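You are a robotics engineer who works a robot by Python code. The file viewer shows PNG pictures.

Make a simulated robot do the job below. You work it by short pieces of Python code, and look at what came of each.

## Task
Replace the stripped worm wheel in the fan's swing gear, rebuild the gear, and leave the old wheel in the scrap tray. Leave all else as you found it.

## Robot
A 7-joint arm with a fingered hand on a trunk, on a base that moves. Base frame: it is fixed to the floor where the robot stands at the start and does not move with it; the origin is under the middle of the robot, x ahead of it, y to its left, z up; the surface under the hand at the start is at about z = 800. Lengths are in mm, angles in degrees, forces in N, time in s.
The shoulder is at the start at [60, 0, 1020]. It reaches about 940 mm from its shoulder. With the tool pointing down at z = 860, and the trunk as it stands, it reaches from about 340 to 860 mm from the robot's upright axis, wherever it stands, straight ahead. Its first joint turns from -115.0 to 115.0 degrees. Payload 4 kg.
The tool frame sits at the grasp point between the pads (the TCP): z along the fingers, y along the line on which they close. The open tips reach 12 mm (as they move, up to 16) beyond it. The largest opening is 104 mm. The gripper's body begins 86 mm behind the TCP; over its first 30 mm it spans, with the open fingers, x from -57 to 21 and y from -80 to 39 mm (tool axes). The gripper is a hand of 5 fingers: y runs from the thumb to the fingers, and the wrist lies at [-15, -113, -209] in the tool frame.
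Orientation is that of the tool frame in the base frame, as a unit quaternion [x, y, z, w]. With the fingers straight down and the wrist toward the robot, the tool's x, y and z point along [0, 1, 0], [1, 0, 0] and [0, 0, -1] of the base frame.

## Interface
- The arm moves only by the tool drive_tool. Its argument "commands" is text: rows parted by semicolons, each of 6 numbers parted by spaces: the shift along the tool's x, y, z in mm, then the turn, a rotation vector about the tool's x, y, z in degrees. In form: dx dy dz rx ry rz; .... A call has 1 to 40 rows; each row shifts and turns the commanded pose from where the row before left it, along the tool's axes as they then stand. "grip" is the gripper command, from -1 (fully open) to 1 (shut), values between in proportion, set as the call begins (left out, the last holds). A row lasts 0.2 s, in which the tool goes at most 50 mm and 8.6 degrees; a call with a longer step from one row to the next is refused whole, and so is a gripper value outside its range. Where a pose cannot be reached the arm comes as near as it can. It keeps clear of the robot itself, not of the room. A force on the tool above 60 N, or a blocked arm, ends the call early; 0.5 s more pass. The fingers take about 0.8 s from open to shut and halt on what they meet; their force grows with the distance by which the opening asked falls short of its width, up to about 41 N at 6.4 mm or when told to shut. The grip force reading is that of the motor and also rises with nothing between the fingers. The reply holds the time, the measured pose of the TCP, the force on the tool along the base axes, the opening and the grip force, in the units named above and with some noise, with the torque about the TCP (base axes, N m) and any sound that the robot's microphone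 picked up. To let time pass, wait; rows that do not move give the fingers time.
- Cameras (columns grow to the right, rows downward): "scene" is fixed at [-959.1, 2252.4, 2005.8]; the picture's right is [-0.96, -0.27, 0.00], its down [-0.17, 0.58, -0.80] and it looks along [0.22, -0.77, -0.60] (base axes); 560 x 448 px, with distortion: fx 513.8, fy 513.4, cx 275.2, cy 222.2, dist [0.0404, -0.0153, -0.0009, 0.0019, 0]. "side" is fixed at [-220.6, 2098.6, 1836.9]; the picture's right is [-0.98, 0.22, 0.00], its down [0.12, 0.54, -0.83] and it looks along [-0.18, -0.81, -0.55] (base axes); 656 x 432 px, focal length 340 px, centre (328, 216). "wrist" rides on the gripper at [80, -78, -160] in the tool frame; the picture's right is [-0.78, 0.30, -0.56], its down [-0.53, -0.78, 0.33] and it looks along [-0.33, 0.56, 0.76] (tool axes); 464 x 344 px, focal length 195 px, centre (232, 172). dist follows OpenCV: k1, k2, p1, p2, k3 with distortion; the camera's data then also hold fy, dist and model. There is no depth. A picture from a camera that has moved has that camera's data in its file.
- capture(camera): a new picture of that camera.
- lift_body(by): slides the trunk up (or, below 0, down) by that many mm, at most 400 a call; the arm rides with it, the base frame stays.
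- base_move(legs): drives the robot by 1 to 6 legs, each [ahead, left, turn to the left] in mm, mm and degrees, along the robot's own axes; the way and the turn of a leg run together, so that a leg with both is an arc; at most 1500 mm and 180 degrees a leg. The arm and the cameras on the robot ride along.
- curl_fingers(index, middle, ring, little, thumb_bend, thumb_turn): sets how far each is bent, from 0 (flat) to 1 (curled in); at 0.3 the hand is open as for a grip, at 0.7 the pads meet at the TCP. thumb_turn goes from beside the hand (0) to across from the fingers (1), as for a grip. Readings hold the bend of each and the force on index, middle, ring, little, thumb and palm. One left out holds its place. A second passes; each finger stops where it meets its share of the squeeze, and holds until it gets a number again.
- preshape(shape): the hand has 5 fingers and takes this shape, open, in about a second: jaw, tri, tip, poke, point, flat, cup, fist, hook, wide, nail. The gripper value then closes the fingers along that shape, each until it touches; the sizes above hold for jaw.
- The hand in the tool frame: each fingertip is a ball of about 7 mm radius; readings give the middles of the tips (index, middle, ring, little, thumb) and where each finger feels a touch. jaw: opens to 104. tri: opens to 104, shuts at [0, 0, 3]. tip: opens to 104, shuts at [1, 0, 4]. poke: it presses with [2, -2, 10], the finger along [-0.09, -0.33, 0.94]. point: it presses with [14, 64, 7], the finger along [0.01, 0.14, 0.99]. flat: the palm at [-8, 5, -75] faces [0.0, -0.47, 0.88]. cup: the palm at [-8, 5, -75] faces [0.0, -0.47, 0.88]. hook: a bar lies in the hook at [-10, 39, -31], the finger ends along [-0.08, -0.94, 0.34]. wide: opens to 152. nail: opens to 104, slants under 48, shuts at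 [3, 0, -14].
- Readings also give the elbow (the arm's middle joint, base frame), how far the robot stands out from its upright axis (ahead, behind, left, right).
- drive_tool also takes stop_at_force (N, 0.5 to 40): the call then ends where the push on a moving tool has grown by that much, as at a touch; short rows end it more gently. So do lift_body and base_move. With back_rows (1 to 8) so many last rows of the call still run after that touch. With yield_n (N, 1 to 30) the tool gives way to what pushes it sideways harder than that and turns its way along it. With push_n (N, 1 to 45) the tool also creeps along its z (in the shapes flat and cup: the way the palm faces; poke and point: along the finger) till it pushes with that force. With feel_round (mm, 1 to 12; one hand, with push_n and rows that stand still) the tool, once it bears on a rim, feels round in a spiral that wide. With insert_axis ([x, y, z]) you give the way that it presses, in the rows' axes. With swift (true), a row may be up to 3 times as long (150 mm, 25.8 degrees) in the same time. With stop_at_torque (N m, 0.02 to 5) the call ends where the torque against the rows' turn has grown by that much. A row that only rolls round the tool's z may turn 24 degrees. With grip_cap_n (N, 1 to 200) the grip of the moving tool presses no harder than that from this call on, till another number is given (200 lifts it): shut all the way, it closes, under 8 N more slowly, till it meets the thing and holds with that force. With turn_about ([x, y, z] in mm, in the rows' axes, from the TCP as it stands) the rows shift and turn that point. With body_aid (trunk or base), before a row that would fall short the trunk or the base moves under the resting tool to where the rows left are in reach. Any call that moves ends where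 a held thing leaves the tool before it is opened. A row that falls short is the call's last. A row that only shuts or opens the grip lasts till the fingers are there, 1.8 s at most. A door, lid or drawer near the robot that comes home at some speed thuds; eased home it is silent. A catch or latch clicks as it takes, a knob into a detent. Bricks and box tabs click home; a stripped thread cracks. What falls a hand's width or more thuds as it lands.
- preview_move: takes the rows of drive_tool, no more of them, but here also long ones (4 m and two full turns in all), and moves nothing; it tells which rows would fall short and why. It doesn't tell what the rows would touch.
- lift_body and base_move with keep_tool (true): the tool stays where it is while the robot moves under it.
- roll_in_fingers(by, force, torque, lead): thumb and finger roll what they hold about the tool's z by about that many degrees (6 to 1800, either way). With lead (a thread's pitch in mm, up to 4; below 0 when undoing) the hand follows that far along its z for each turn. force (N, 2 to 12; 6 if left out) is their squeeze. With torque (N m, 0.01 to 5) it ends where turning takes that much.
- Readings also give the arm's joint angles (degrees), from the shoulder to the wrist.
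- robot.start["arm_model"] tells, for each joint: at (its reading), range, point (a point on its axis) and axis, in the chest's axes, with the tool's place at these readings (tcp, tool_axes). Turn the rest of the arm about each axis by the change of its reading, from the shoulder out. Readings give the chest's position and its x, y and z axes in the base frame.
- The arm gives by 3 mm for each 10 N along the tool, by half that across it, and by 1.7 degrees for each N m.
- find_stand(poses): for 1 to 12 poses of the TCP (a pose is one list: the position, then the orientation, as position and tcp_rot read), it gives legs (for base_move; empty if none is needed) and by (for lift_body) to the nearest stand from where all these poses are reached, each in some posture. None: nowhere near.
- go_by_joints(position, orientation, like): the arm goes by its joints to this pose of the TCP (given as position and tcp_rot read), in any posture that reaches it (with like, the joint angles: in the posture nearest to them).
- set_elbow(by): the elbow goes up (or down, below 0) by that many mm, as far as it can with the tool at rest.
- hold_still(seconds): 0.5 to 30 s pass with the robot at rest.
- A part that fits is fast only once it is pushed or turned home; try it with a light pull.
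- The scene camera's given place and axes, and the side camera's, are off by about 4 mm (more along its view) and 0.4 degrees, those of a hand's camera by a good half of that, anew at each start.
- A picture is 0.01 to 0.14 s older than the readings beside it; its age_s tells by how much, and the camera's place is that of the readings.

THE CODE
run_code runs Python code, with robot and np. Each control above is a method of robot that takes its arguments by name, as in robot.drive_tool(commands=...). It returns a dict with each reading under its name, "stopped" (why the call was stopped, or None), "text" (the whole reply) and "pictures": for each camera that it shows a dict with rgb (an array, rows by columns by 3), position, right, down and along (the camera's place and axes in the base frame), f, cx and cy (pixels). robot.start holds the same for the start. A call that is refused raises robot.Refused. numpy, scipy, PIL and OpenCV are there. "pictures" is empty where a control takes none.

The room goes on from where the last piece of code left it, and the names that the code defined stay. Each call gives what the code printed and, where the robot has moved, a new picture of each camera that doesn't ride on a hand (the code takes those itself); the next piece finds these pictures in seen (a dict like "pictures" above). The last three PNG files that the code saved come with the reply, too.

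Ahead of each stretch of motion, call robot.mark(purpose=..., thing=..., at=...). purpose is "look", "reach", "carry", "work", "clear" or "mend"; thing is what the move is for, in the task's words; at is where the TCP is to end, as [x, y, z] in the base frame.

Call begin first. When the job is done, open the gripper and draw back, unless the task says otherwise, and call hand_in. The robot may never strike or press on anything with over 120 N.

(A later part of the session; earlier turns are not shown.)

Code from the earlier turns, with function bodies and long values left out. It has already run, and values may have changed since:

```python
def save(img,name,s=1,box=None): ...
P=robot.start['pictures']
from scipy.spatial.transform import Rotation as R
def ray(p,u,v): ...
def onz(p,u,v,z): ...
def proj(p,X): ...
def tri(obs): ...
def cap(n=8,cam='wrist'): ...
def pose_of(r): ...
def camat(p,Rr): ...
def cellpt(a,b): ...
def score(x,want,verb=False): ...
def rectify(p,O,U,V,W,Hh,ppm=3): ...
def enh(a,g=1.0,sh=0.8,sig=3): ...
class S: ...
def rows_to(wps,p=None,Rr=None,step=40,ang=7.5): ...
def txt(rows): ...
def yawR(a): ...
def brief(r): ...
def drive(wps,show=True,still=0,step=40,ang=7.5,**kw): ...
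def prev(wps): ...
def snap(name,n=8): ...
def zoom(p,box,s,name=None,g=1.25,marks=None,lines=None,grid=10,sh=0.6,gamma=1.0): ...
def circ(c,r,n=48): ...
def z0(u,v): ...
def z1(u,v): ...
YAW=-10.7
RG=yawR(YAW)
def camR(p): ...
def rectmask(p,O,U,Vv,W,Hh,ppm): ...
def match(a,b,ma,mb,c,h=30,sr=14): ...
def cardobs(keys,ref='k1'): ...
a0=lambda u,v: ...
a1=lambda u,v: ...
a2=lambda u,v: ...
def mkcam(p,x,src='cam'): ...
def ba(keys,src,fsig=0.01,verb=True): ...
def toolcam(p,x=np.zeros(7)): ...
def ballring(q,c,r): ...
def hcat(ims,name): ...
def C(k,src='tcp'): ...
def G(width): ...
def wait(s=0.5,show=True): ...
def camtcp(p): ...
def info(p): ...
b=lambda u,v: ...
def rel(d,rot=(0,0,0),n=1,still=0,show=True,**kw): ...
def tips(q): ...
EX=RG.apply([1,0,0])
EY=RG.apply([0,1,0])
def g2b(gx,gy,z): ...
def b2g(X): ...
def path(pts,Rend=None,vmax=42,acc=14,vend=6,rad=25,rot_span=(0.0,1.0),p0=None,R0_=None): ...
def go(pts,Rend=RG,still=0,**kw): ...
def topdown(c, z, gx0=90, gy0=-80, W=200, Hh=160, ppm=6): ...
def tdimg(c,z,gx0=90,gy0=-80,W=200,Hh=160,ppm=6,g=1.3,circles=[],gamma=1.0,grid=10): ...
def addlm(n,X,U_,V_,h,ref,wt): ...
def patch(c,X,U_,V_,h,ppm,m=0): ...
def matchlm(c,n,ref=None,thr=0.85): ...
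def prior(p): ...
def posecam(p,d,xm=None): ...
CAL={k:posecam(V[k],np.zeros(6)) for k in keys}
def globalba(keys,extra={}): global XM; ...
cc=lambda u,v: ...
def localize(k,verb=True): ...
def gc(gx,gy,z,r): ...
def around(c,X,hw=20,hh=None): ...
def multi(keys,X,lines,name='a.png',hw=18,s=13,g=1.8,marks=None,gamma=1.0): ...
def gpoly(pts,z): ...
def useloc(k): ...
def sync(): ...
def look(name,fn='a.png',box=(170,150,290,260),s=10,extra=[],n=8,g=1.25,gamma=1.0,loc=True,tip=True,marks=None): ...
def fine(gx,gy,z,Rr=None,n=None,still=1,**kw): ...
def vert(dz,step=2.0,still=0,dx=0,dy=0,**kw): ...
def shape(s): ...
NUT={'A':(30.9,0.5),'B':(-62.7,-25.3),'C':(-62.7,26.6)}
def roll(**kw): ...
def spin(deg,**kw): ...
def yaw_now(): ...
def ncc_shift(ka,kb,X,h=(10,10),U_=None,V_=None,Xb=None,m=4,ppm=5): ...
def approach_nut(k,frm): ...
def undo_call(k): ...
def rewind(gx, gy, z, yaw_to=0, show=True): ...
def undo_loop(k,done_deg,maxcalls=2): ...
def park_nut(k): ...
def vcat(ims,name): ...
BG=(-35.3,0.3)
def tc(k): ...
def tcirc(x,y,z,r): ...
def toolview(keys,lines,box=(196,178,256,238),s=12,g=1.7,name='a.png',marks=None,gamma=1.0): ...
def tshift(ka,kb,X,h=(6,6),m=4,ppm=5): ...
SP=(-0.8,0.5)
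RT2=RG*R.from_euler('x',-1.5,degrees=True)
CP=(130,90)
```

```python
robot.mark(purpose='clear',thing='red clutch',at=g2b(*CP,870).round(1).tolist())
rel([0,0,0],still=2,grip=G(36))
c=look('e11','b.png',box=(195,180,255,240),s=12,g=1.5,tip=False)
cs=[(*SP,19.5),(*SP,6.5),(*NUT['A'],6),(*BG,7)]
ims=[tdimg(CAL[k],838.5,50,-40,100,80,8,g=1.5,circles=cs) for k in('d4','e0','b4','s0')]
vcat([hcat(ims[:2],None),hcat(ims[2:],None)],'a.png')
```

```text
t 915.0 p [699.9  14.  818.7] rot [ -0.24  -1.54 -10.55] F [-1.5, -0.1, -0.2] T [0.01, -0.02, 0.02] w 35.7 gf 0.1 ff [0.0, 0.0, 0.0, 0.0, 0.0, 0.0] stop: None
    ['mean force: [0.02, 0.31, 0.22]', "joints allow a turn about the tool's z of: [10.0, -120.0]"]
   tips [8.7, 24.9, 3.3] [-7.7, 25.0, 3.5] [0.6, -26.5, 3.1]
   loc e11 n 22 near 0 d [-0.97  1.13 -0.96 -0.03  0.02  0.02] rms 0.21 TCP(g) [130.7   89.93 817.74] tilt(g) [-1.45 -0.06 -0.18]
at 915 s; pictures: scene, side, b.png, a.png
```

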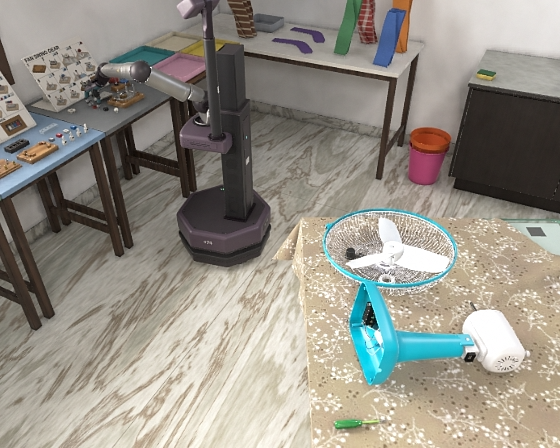

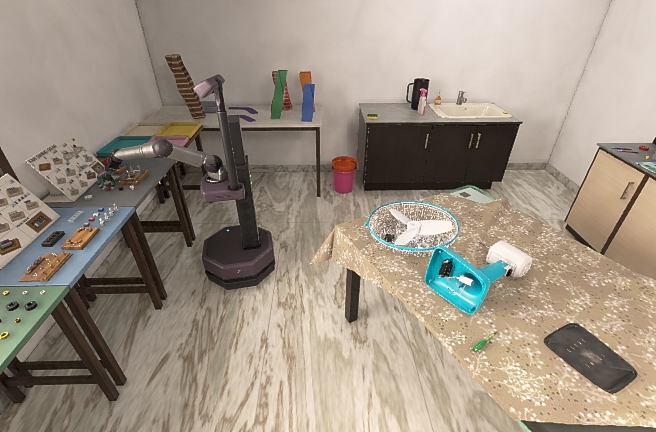

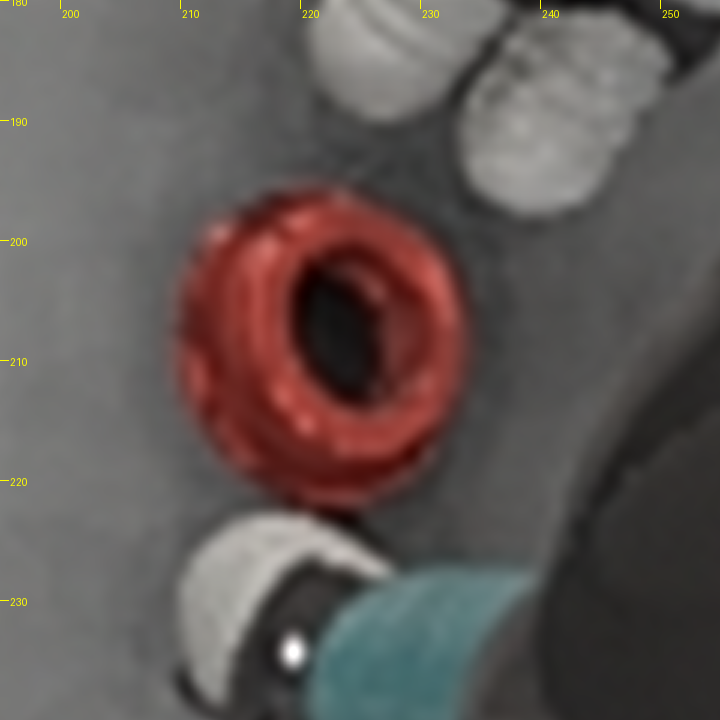

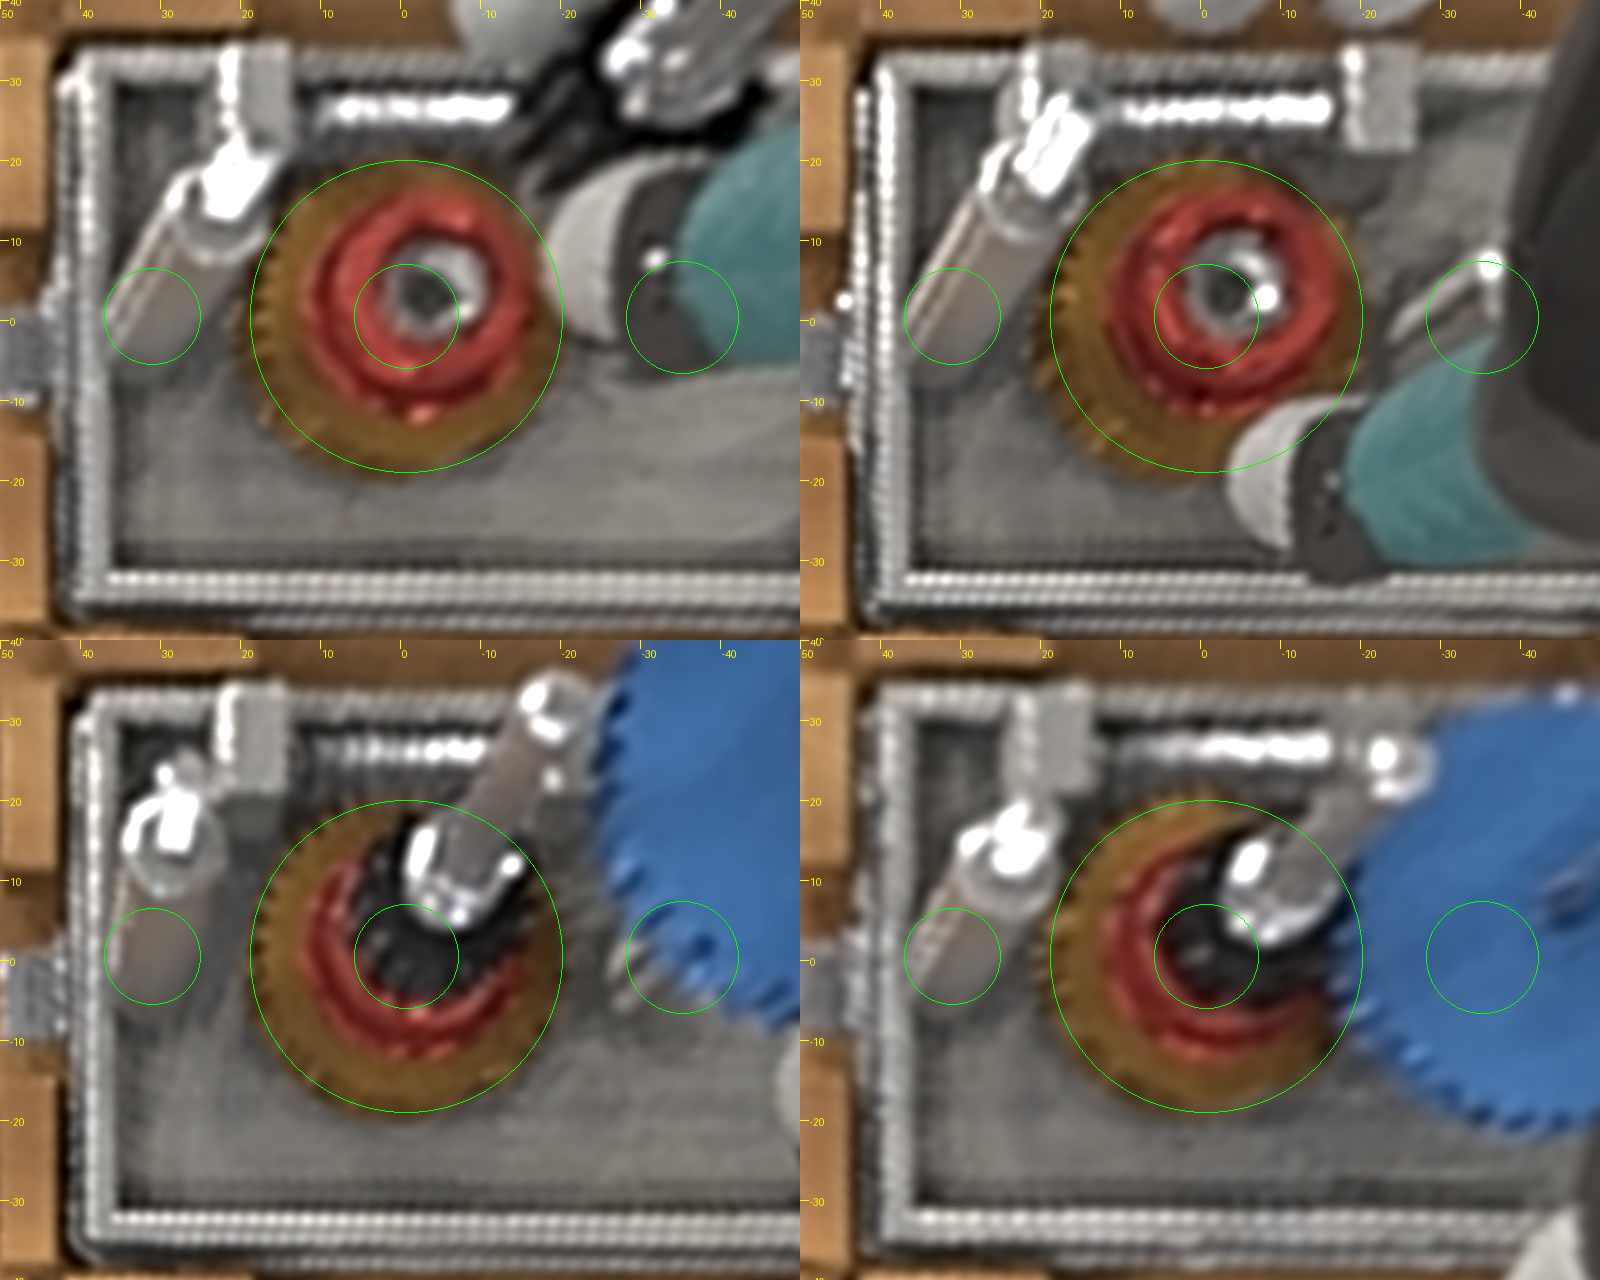

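```python
RW=yawR(YAW+63)
def tcp_for(part_g,Rr,off):  # TCP place such that the tool point off lies at the gear-frame place part_g
    return g2b(*part_g)-Rr.apply(off)
prev([(tcp_for((*SP,900),RW,[0.3,-0.7,0]),RW),(tcp_for((*SP,840),RW,[0.3,-0.7,0]),RW)])
robot.mark(purpose='reach',thing='stripped worm wheel',at=tcp_for((*SP,840),RW,[0.3,-0.7,0]).round(1).tolist())
go([g2b(*CP,925),g2b(40,28,925)],yawR(YAW+40),rad=40,vend=14,rot_span=(0.15,1))
shape('tip')
go([g2b(*SP,925),tcp_for((*SP,902),RW,[0.3,-0.7,0])],RW,rad=20,vmax=12,acc=8,vend=5,rot_span=(0,0.8),grip=G(44),still=2)
c=look('f0',box=(150,160,270,270),s=10,g=1.5,extra=[gc(*SP,839.8,19),gc(*SP,847,6.5),gc(*NUT['A'],873,6),gc(*BG,852,7)]);print(S.r['fingertips'],S.r['joint angles'])
```

```text
every row is in reach
fingertips at the last pose, as now bent (base frame): [[595.0, -71.0, 836.0], [608.0, -82.0, 835.0], [602.0, -118.0, 895.0], [610.0, -125.0, 901.0], [571.0, -117.0, 836.0]]
t 917.2 p [621.1 -62.6 925.4] rot [ 0.16 -0.16 29.23] F [0.0, 0.0, -0.2] T [0.01, 0.02, 0.0] w 35.7 gf 0.2 ff [0.0, 0.0, 0.0, 0.1, 0.1, 0.0] stop: None
    ["joints allow a turn about the tool's z of: [60.0, -70.0]"]
t 918.1 p [620.9 -62.5 925.6] rot [ 0.16 -0.16 29.23] F [0.3, 0.3, -0.7] T [0.0, 0.02, -0.01] w 98.5 gf 0.1 ff [0.0, 0.1, 0.0, 0.0, 0.0, 0.0] stop: None
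t 920.1 p [588.1 -99.1 903.5] rot [-0.17  0.   52.08] F [0.5, -0.2, 0.0] T [0.01, -0.04, 0.01] w 43.3 gf 0.1 ff [0.0, 0.1, 0.0, 0.0, 0.0, 0.0] stop: None
    ['mean force: [0.17, 0.06, 0.1]', "joints allow a turn about the tool's z of: [90.0, -60.0]"]
   loc f0 n 14 near 8 d [ 0.06 -0.55 -0.19 -0.02  0.15 -0.07] rms 0.24 TCP(g) [ -2.65   2.4  903.31] tilt(g) [  0.21  -0.18 -62.74]
[[0.0, 28.2, 3.9], [-9.1, -4.4, -47.7], [-25.0, -7.5, -55.4], [-37.1, -7.2, -61.8], [-0.2, -30.6, 3.5]] [-9.0, 38.6, -51.9, 77.0, -112.8, -83.3, 79.4]
at 920 s; pictures: scene, side, a.png
```

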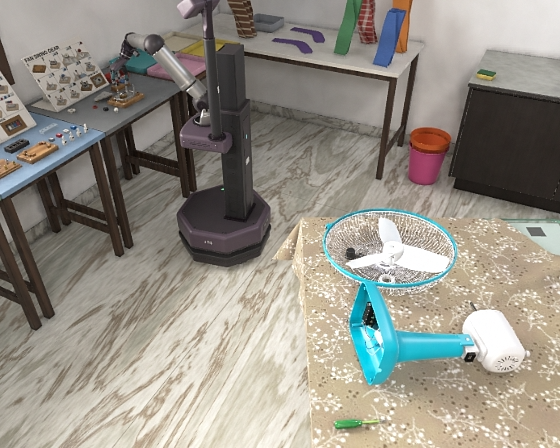

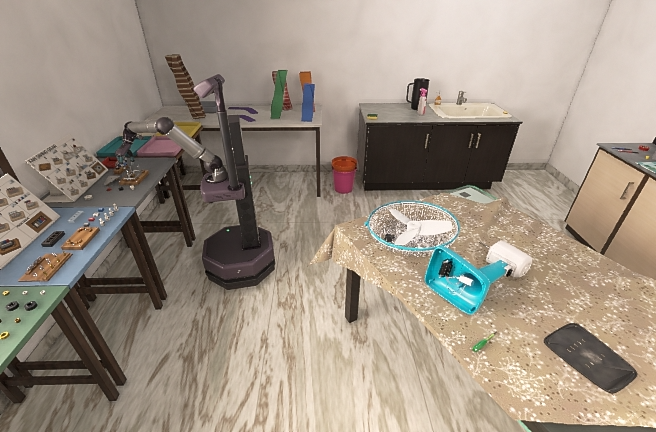

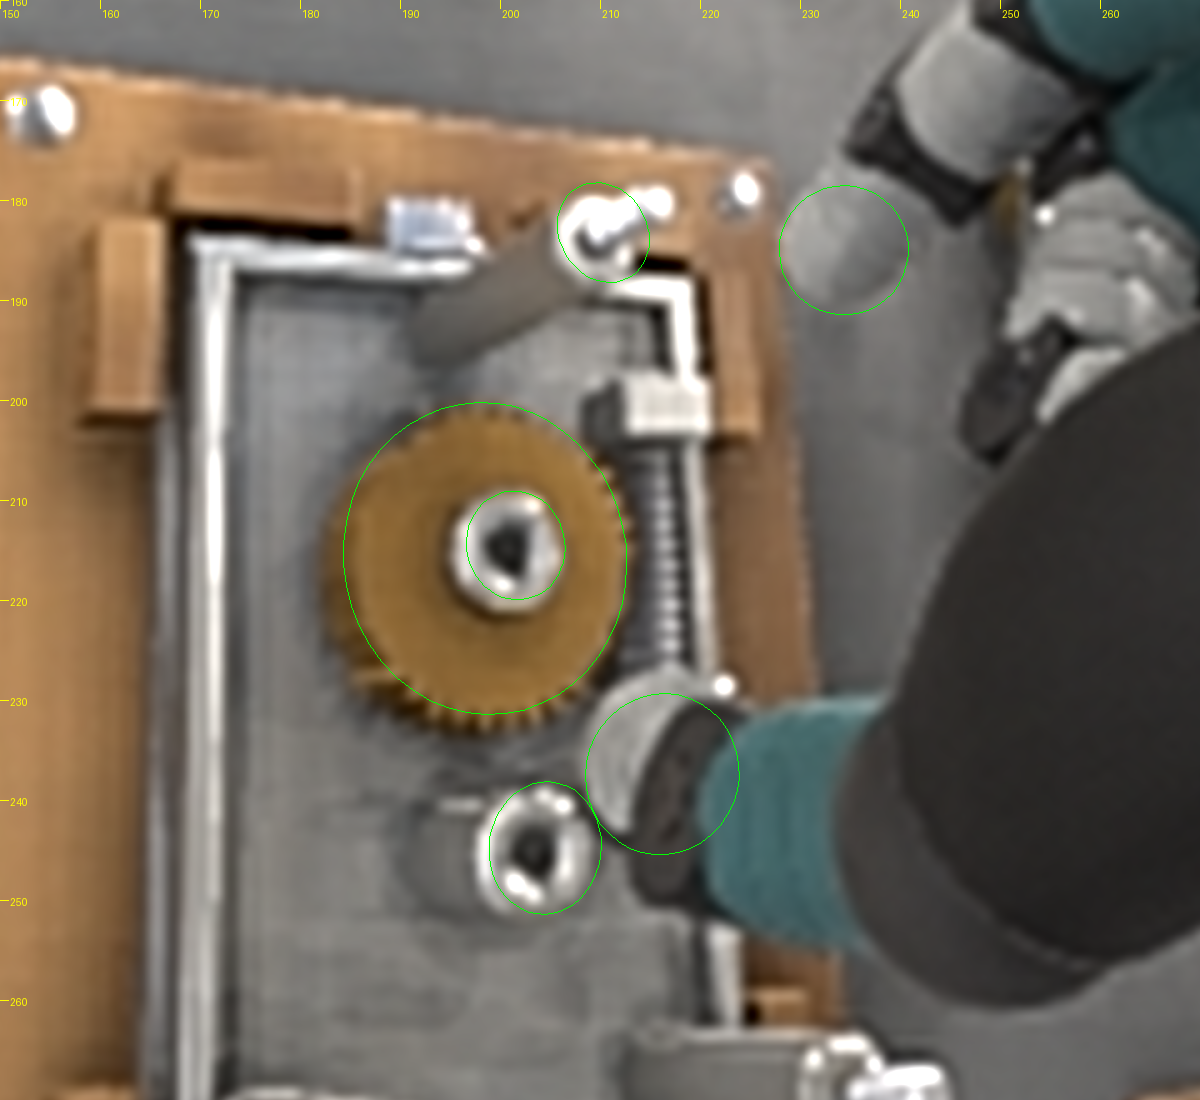

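```python
for n,(gx,gy,z,hx,hy) in dict(y1=(18,27.7,838,7,8),y2=(38,-33,833,7,7),y3=(46,-40,828,9,10),y4=(57,-50.6,821,9,9),y5=(18,-42,828,8,8),y6=(46,-12,828,7,10),y7=(-60,-42,828,8,8)).items():
    addlm(n,g2b(gx,gy,z),EX,EY,(hx,hy),'f0',0.15)
def moveto(X,Rr=None,n=None,still=1,**kw):
    g=b2g(X); return fine(g[0],g[1],g[2],Rr,n=n,still=still,**kw)
OFFW=[0.3,-0.7,0]
moveto(tcp_for((*SP,858),RW,OFFW),RW,n=10,stop_at_force=3)
c=look('f1',box=(170,160,270,260),s=10,g=1.5,extra=[gc(*SP,839.8,19),gc(*SP,846,7),gc(*NUT['A'],873,6),gc(*BG,851,7)])
print(b2g(tcp_for((*SP,858),RW,OFFW)))
```

```text
t 922.7 p [589.1 -96.  858.3] rot [ 0.17 -0.17 52.55] F [0.3, 1.0, 0.0] T [0.01, -0.02, -0.01] w 43.8 gf 0.1 ff [0.1, 0.1, 0.0, 0.1, 0.1, 0.1] stop: None
    ["joints allow a turn about the tool's z of: [90.0, -70.0]"]
   loc f1 n 19 near 10 d [-0.43 -0.78 -0.59 -0.02  0.05 -0.16] rms 0.28 TCP(g) [  0.26   2.36 857.71] tilt(g) [ -0.08   0.22 -63.13]
[ -0.31   1.09 858.  ]
at 923 s; pictures: scene, side, a.png
```

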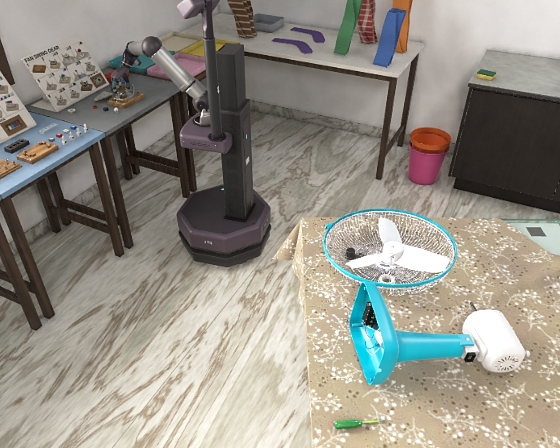

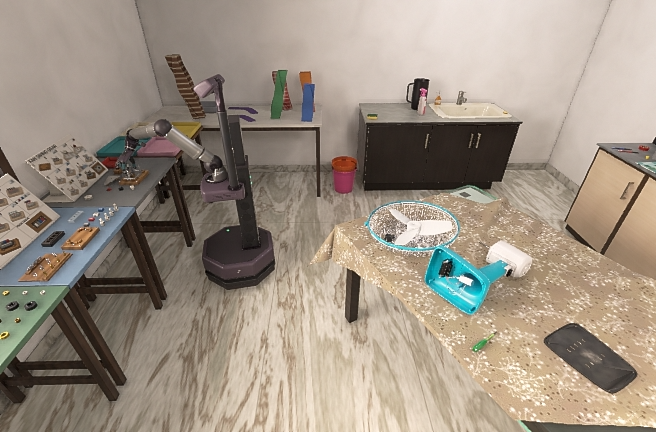

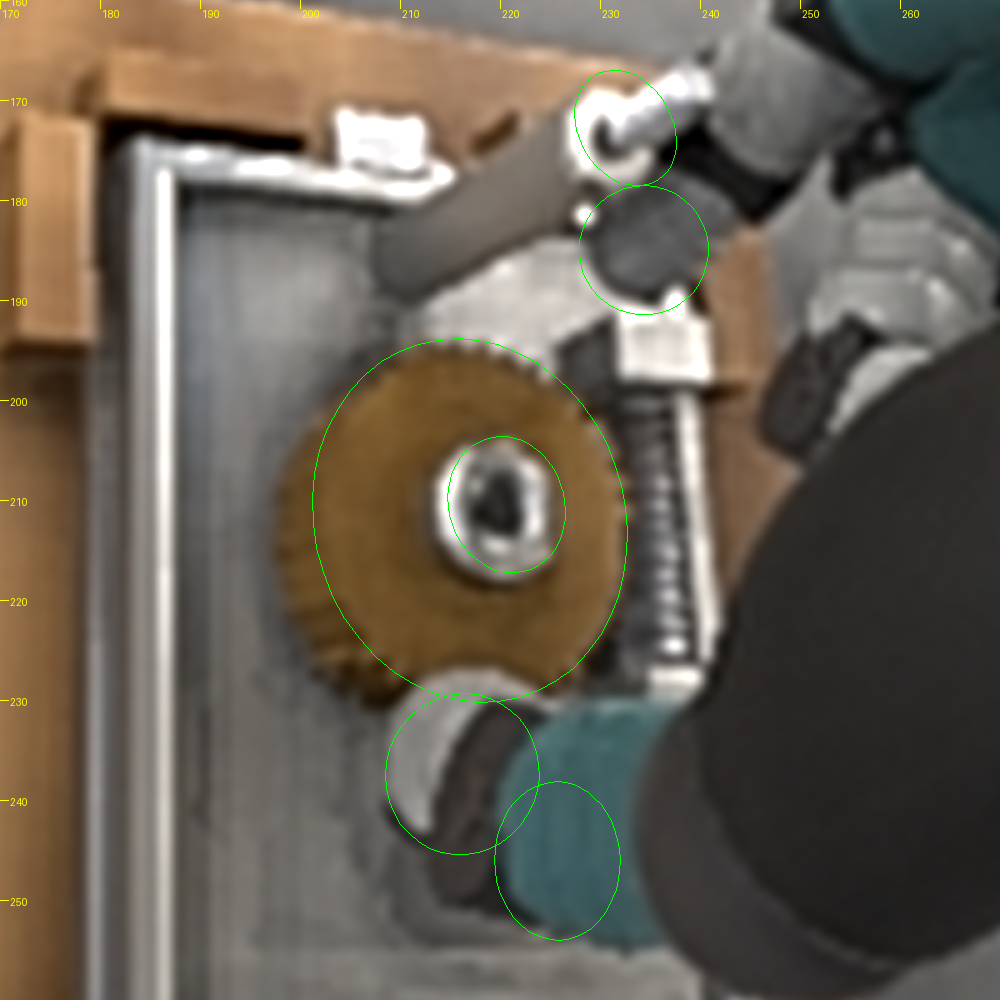

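```python
X,e=tri([(CAL['e2'],226.0,208.8),(CAL['e0'],217.8,211.5),(CAL['f1'],219.4,210.3),(CAL['f0'],200.8,214.8),(CAL['d4'],203.4,217.4)]);print('boss',b2g(X),e)
X,e=tri([(CAL['d0'],239.6,224.2),(CAL['f0'],203.4,245.0)]);print('boss2',b2g(X),e)
moveto(tcp_for((SP[0],SP[1]-0.3,840.3),RW,OFFW),RW,n=12,stop_at_force=2.5)
c=look('f2',box=(180,160,270,260),s=10,g=1.5,extra=[gc(*SP,839.8,19),gc(*SP,845,7)])
```

```text
boss [ -0.83   0.44 845.36] [array([-0.1,  0.5]), array([-0.3,  0.2]), array([1. , 0.2]), array([ 0.2, -0.1]), array([-0.3,  0.3])]
boss2 [-35.48   0.39 849.19] [array([-0.1,  0.2]), array([ 0.2, -0. ])]
t 925.5 p [587.5 -96.2 840.7] rot [ 0.   -0.17 52.55] F [0.3, 0.0, 0.4] T [-0.01, -0.02, 0.0] w 43.8 gf 0.1 ff [0.1, 0.0, 0.0, 0.0, 0.1, 0.0] stop: None
    ["joints allow a turn about the tool's z of: [90.0, -80.0]"]
   loc f2 n 21 near 11 d [-0.71 -1.35 -0.85 -0.04  0.11 -0.15] rms 0.35 TCP(g) [ -0.84   0.66 839.85] tilt(g) [ -0.04   0.21 -63.17]
at 926 s; pictures: scene, side, a.png
```

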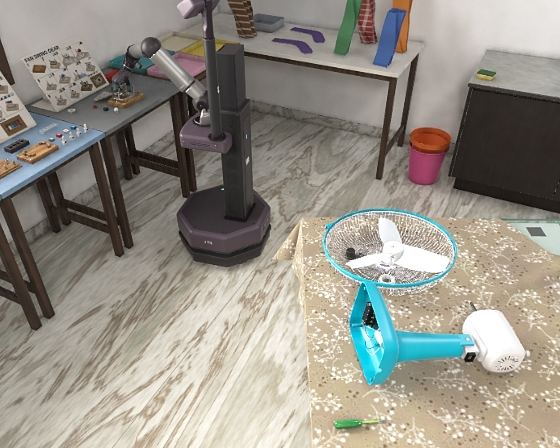

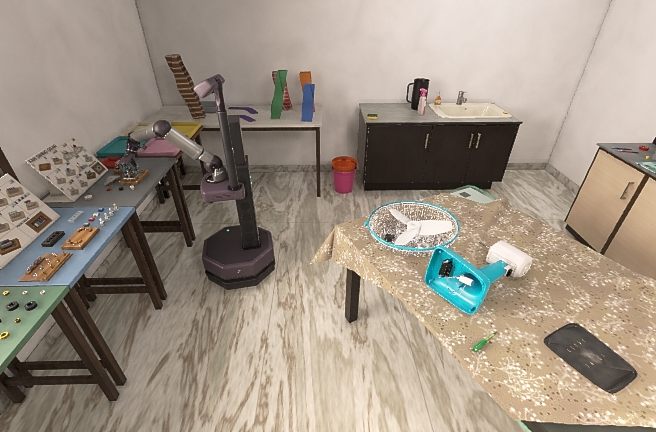

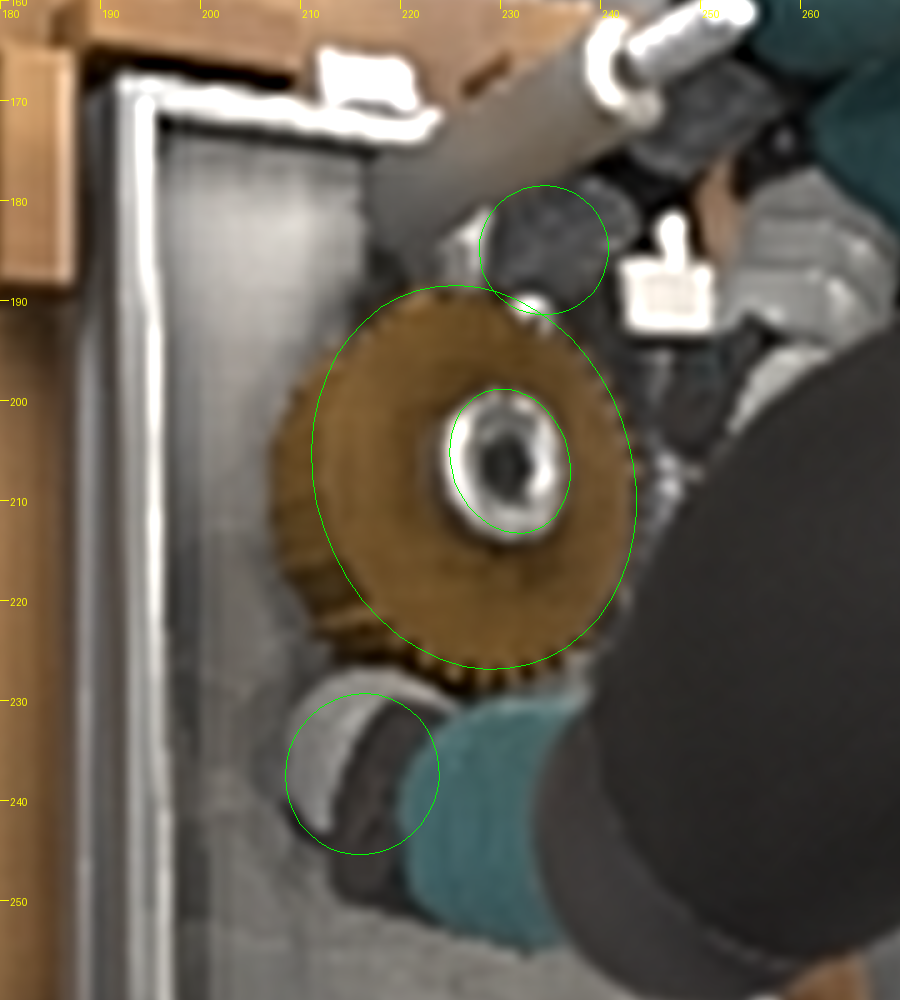

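```python
rel([0,0,0],still=3,grip=1,grip_cap_n=5)
c=look('f3','b.png',box=(180,160,270,260),s=8,g=1.5)
robot.mark(purpose='work',thing='stripped worm wheel',at=g2b(*SP,870).round(1).tolist())
vert(12,1.5,stop_at_force=4)
c=look('f4',box=(180,160,270,260),s=10,g=1.5);print(S.r['fingertips'])
```

```text
t 927.0 p [587.4 -96.4 840.8] rot [ 0.   -0.17 52.55] F [-0.5, -0.4, 1.4] T [0.0, 0.03, -0.03] w 32.1 gf 5.0 ff [6.1, 0.0, 0.0, 0.0, 5.3, 0.0] stop: None
    ['mean force: [-0.06, -0.38, 0.71]', 'touch: [[-0.8, 19.5, 6.6], -, -, -, [1.5, -18.5, 3.0]]', "joints allow a turn about the tool's z of: [90.0, -80.0]"]
   tips [0.0, 23.8, 3.9] [-9.1, -4.0, -53.1] [-0.2, -25.3, 3.7]
   loc f3 n 21 near 11 d [-0.65 -1.38 -1.12 -0.04  0.11 -0.16] rms 0.37 TCP(g) [ -1.08   0.66 839.68] tilt(g) [ -0.05   0.22 -63.14]
t 929.2 p [586.8 -96.2 850.7] rot [ 0.   -0.17 52.55] F [-0.1, -0.4, 0.2] T [0.03, -0.01, -0.03] w 34.2 gf 5.4 ff [5.3, 0.0, 0.0, 0.0, 5.3, 0.2] stop: None
    ['touch: [[-1.6, 18.2, 3.7], -, -, -, [0.2, -18.8, 3.6]]', "joints allow a turn about the tool's z of: [90.0, -80.0]"]
   loc f4 n 20 near 11 d [-0.3  -0.97 -0.42 -0.03  0.03 -0.14] rms 0.32 TCP(g) [ -0.53   0.3  850.28] tilt(g) [ -0.01   0.23 -63.17]
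[[0.0, 23.8, 3.9], [-9.1, -4.0, -56.6], [-24.8, -5.8, -64.3], [-36.7, -5.9, -69.2], [-0.8, -25.0, 2.8]]
at 929 s; pictures: scene, side, b.png, a.png
```

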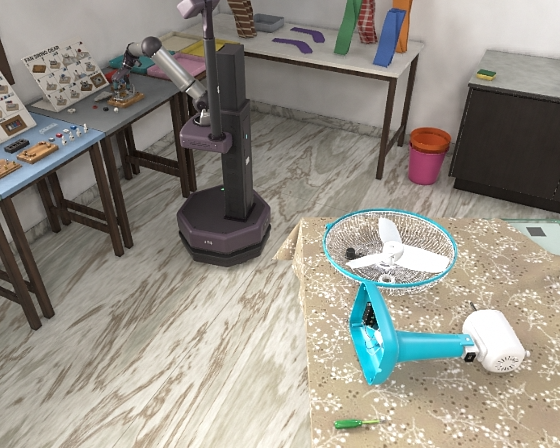

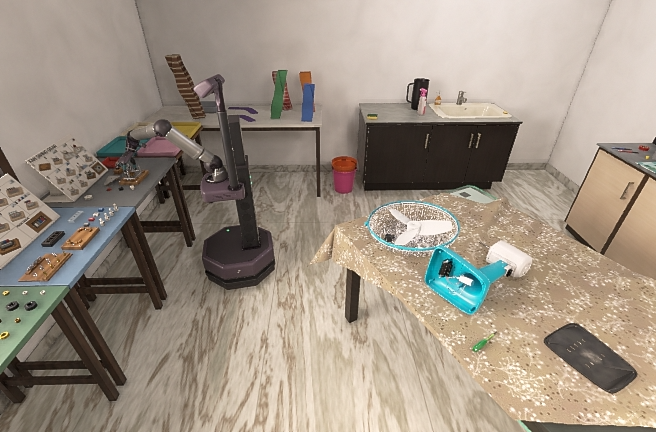

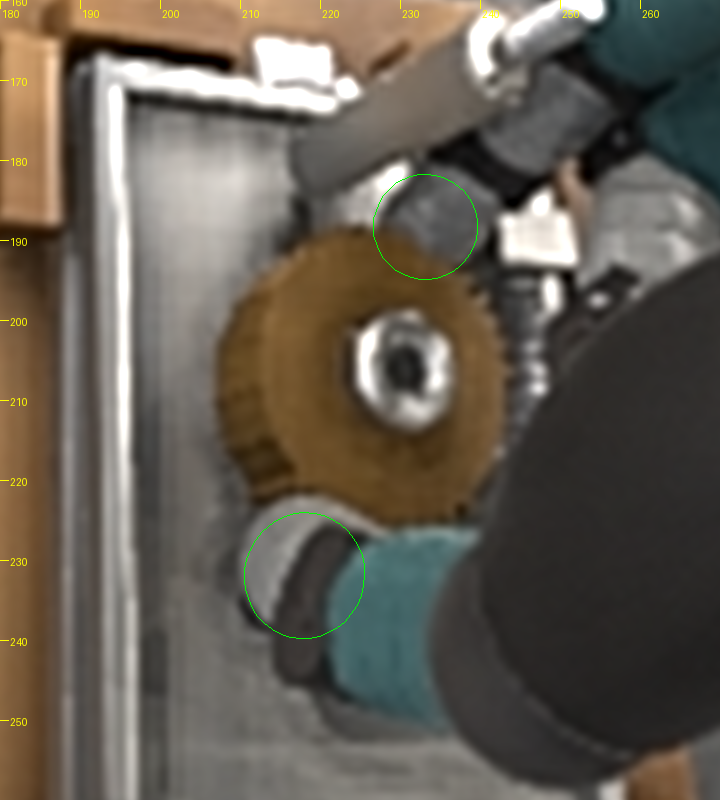

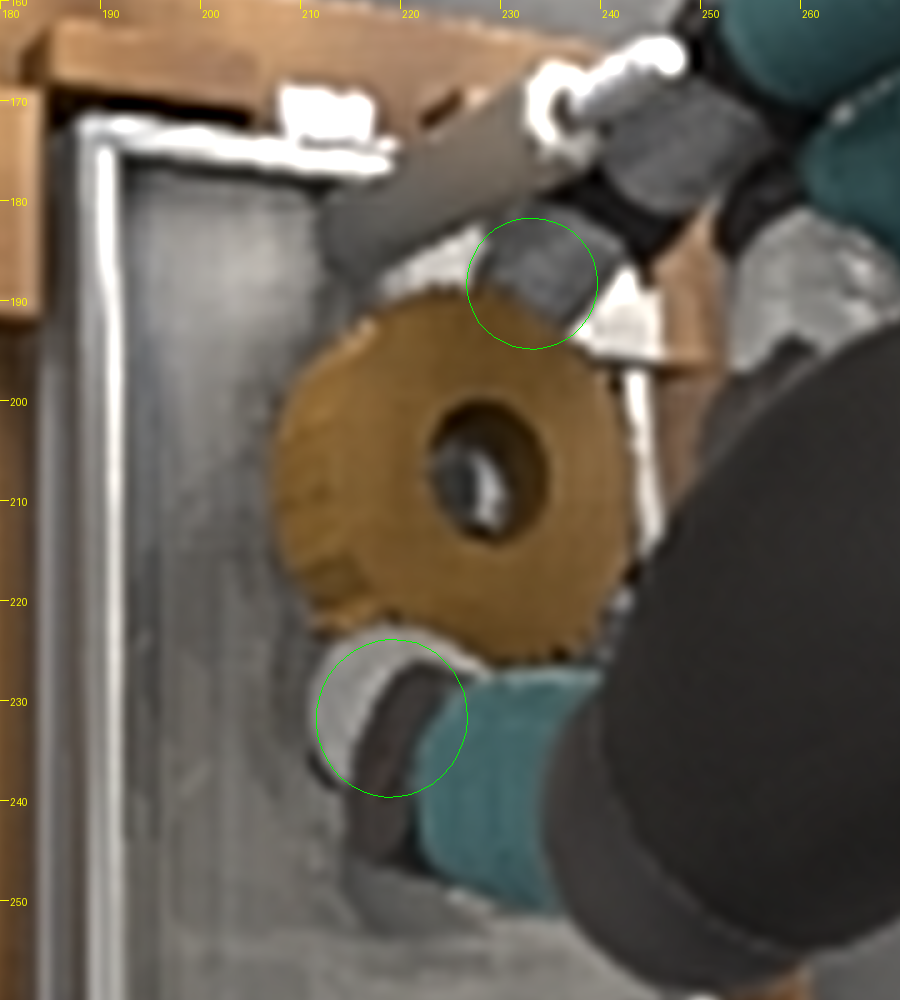

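```python
vert(12,2,stop_at_force=4)
assert not S.r['stopped']
c=look('f5',None)
go([tcp_for((*SP,912),RW,OFFW)],RW,vmax=14,acc=5,vend=10)
c=look('f6',box=(150,160,270,270),s=8,g=1.5,tip=False)
X,e=tri([(CAL['b5'],725/3,396/3),(CAL['w0'],716/2.5,298/2.5),(CAL['c13'],938/2.5,418/2.5)]);print('far-left',b2g(X),e)
X,e=tri([(CAL['b5'],647/3,533/3),(CAL['w0'],676/2.5,340/2.5)]);print('near-left',b2g(X),e)
sc=cap(8,'scene');sd=cap(8,'side')
i1=zoom(sc,(95,62,140,92),16,g=1.0);i2=zoom(sd,(95,148,135,178),16,g=1.0);hcat([i1,i2],'b.png')
```

```text
t 930.9 p [587.6 -96.2 863.8] rot [ 0.   -0.17 52.55] F [0.3, -0.3, -0.3] T [-0.01, 0.01, -0.02] w 34.1 gf 5.0 ff [4.9, 0.0, 0.0, 0.0, 5.1, 0.0] stop: None
    ['touch: [[-1.6, 18.9, 3.3], -, -, -, [-0.5, -19.4, 3.4]]', "joints allow a turn about the tool's z of: [90.0, -70.0]"]
   loc f5 n 20 near 11 d [-1.06 -1.14 -0.61 -0.04 -0.   -0.03] rms 0.27 TCP(g) [ -0.68   0.37 863.19] tilt(g) [ -0.03   0.19 -63.16]
t 932.6 p [586.  -96.5 912. ] rot [-0.42 -0.08 52.44] F [-0.7, 0.4, 0.2] T [-0.01, 0.03, -0.01] w 34.1 gf 4.5 ff [5.1, 0.0, 0.0, 0.0, 5.1, 0.0] stop: None
    ['touch: [[-1.2, 19.2, 3.6], -, -, -, [0.2, -20.6, 2.8]]', "joints allow a turn about the tool's z of: [90.0, -60.0]"]
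   loc f6 n 16 near 13 d [ 0.18  0.06 -0.24 -0.05  0.09  0.  ] rms 0.21 TCP(g) [  0.14  -0.15 911.76] tilt(g) [  0.05  -0.22 -63.26]
far-left [-178.26  288.2   839.56] [array([-1.2,  3.1]), array([ 0.6, -0.2]), array([ 0.3, -1.9])]
near-left [-172.1   207.51  818.55] [array([-1.9, -1. ]), array([1. , 0.7])]
at 933 s; pictures: scene, side, a.png, b.png
```

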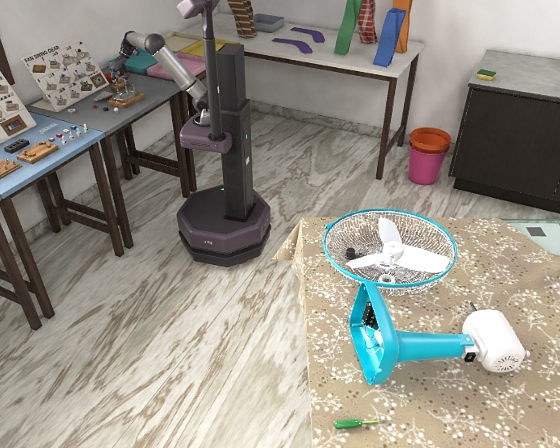

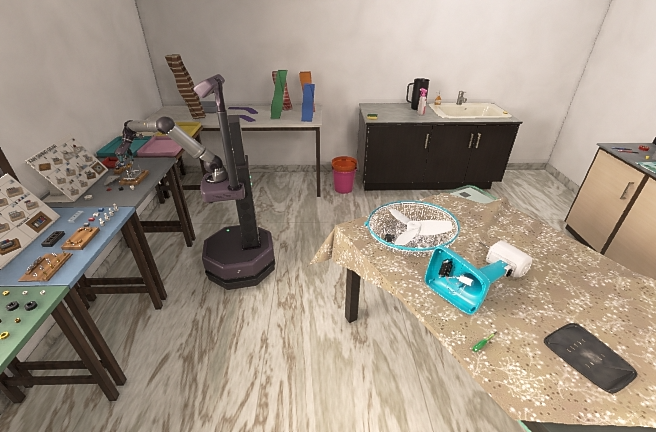

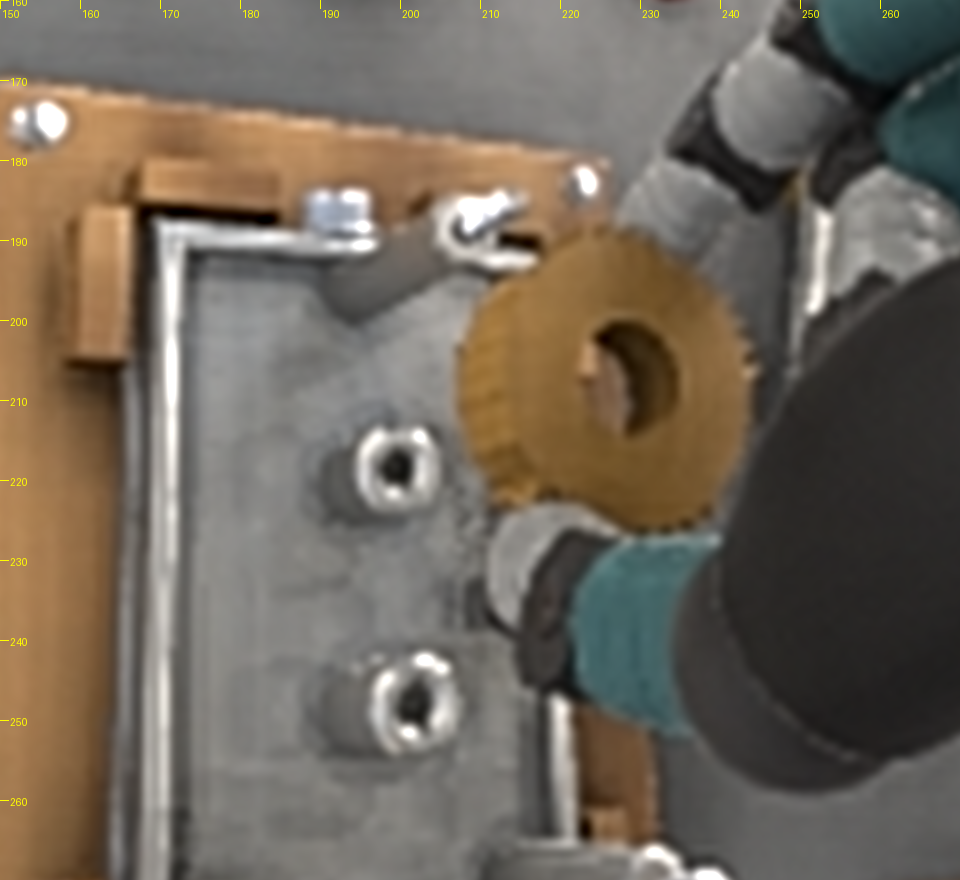

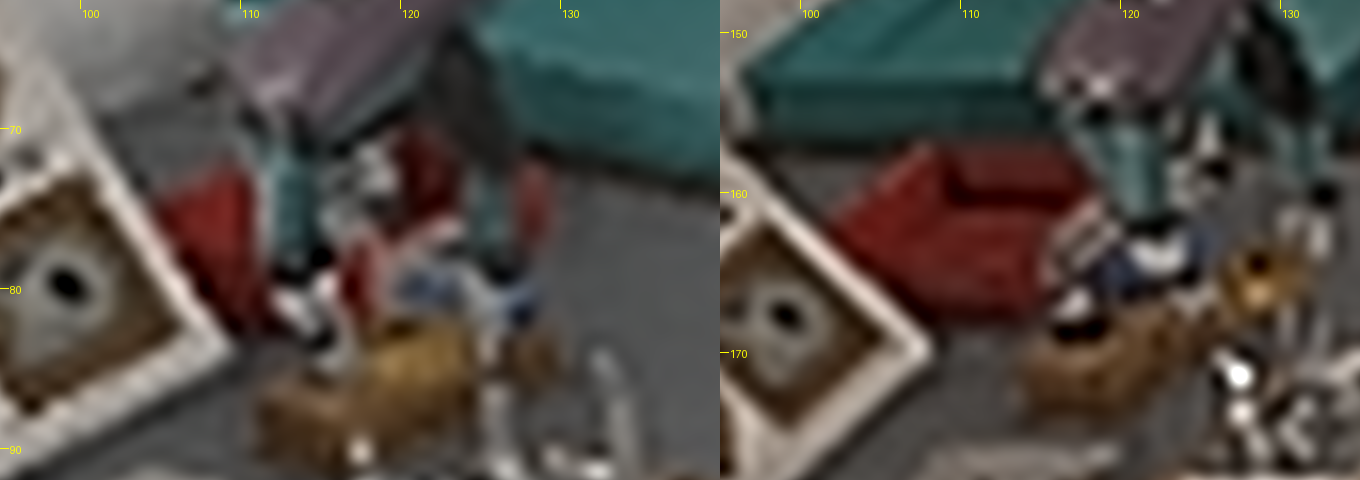

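```python
for u,v in((527,270),(575,248),(645,258),(600,283)): print(b2g(onz(P['scene'],u/5,20+v/5,832)))
for u,v in((512,310),(540,285),(610,287),(577,312)): print(b2g(onz(P['side'],u/5,100+v/5,832)))
TR=(-235,243)
prev([(g2b(*TR,930),RG),(g2b(*TR,818),RG)])
robot.mark(purpose='carry',thing='stripped worm wheel',at=g2b(*TR,818).round(1).tolist())
go([g2b(-20,20,935),g2b(*TR,935),g2b(*TR,885)],RG,rad=35,vmax=36,acc=10,vend=8,rot_span=(0.03,0.8),still=1)
c=look('f7',None)
zoom(c,(130,120,330,290),6,'a.png',g=1.4,marks=[g2b(*TR,803)])
```

```text
[-245.48  339.9   832.  ]
[-329.22  337.08  832.  ]
[-342.54  238.97  832.  ]
[-253.35  234.12  832.  ]
[-242.35  316.87  832.  ]
[-328.67  321.27  832.  ]
[-318.31  216.53  832.  ]
[-232.71  222.21  832.  ]
would fall short: row 4, 5 (row 4: joint 4 at its end (1 is at the shoulder); short by 62.0 mm and 12.0 degrees; no clear posture reaches the last pose from here; it does with the base 100.0 mm ahead and 0.0 to the left; it does with the tool turned by [-6.0, -29.0, 0.0] degrees about the base axes; with body_aid the robot looks for a place from which the rows are in reach)
fingertips at the last pose, as now bent (base frame): [[805.0, -376.0, 817.0], [777.0, -380.0, 878.0], [772.0, -395.0, 885.0], [769.0, -407.0, 890.0], [757.0, -367.0, 817.0]]
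t 935.5 p [ 750.7 -329.7  934.2] rot [ 0.   -0.49 -7.46] F [-0.7, 0.6, -0.9] T [0.0, 0.02, -0.03] w 31.9 gf 4.7 ff [4.9, 0.1, 0.0, 0.1, 5.0, 0.0] stop: None
    ['touch: [[-0.9, 19.0, 4.4], -, -, -, [-0.2, -19.2, 3.2]]', 'out of reach, approached as far as the arm can: row 10 (row 10: joint 4 at its end (1 is at the shoulder); short by 7.0 mm and 1.0 degrees)', "joints allow a turn about the tool's z of: [20.0, 0.0]"]
   loc f7 n 11 near 0 d [-0.19  1.42 -0.89 -0.03  0.    0.01] rms 0.12 TCP(g) [-197.16  204.37  933.31] tilt(g) [-0.43 -0.01 -3.17]
at 935 s; pictures: scene, side, a.png
```

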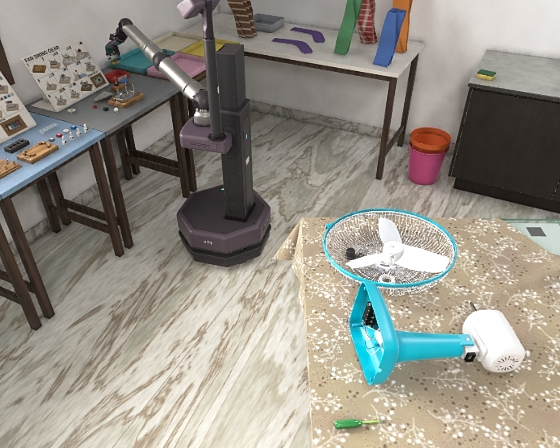

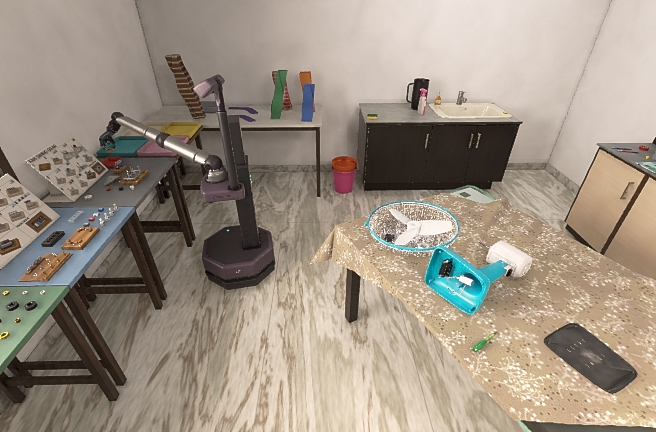

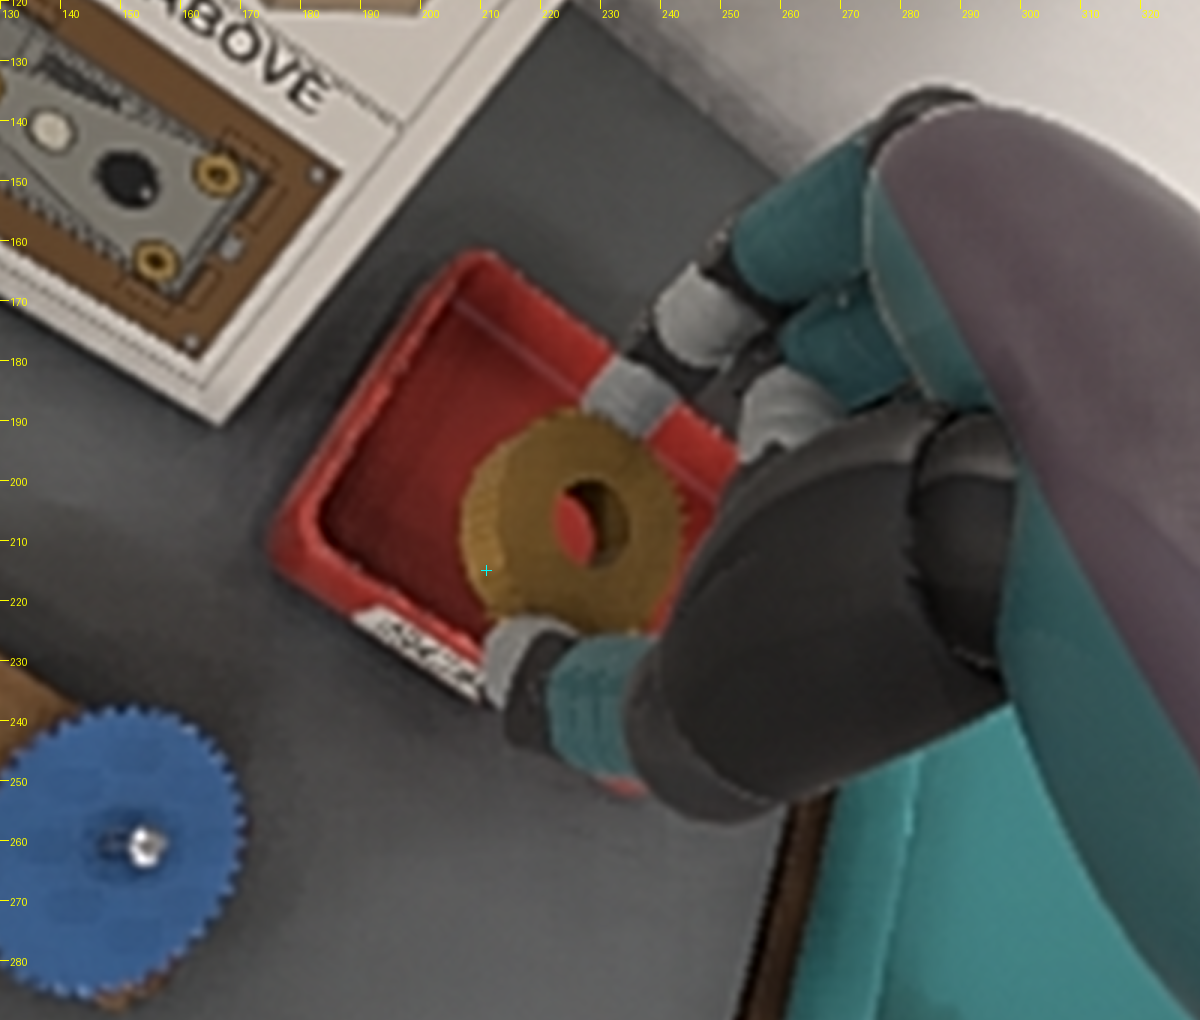

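```python
f7=lambda u,v:(CAL['f7'],130+u/6,120+v/6)
for nm,a,b_ in(('far-left top',(478,252),(725,396)),('near-left top',(292,512),(657,512))):
    X,e=tri([f7(*a),(CAL['b5'],b_[0]/3,b_[1]/3)]);print(nm,b2g(X),e)
print('floor',b2g(onz(*f7(455,298),803)),b2g(onz(*f7(715,497),803)),'near right',b2g(onz(*f7(635,792),803)),b2g(onz(*f7(272,555),802)))
tdimg(CAL['f7'],830,-160,180,150,140,6,g=1.4).save('a.png')
sync()
for tilt in(0,10,18):
    Rr=R.from_rotvec(np.array([-0.42,-0.9,0])*tilt,degrees=True)*yawR(YAW-8)
    print(tilt);prev([(g2b(-205,215,880),Rr),(g2b(-222,255,860),Rr),(g2b(-222,255,818),Rr)])
```

```text
far-left top [-184.44  314.1   822.99] [array([0.1, 0.1]), array([-0.1, -0.1])]
near-left top [-176.83  222.96  816.24] [array([-0. , -0.1]), array([0. , 0.1])]
floor [-189.56  309.96  803.  ] [-297.04  306.62  803.  ] near right [-303.1   211.63  803.  ] [-180.91  216.09  802.  ]
0
would fall short: row 2, 3 (row 2: joint 4 at its end (1 is at the shoulder); short by 32.0 mm and 0.0 degrees; no clear posture reaches the last pose from here; it does with the base 100.0 mm ahead and 0.0 to the left; it does with the tool turned by [-10.0, -28.0, 0.0] degrees about the base axes; with body_aid the robot looks for a place from which the rows are in reach)
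fingertips at the last pose, as now bent (base frame): [[816.0, -369.0, 817.0], [788.0, -369.0, 878.0], [781.0, -383.0, 885.0], [776.0, -394.0, 890.0], [770.0, -353.0, 817.0]]
10
every row is in reach
fingertips at the last pose, as now bent (base frame): [[817.0, -369.0, 821.0], [779.0, -364.0, 877.0], [771.0, -378.0, 884.0], [765.0, -389.0, 889.0], [771.0, -353.0, 813.0]]
18
every row is in reach
fingertips at the last pose, as now bent (base frame): [[816.0, -369.0, 825.0], [772.0, -361.0, 875.0], [763.0, -375.0, 881.0], [757.0, -385.0, 886.0], [772.0, -354.0, 810.0]]
at 935 s; pictures: scene, side, a.png
```

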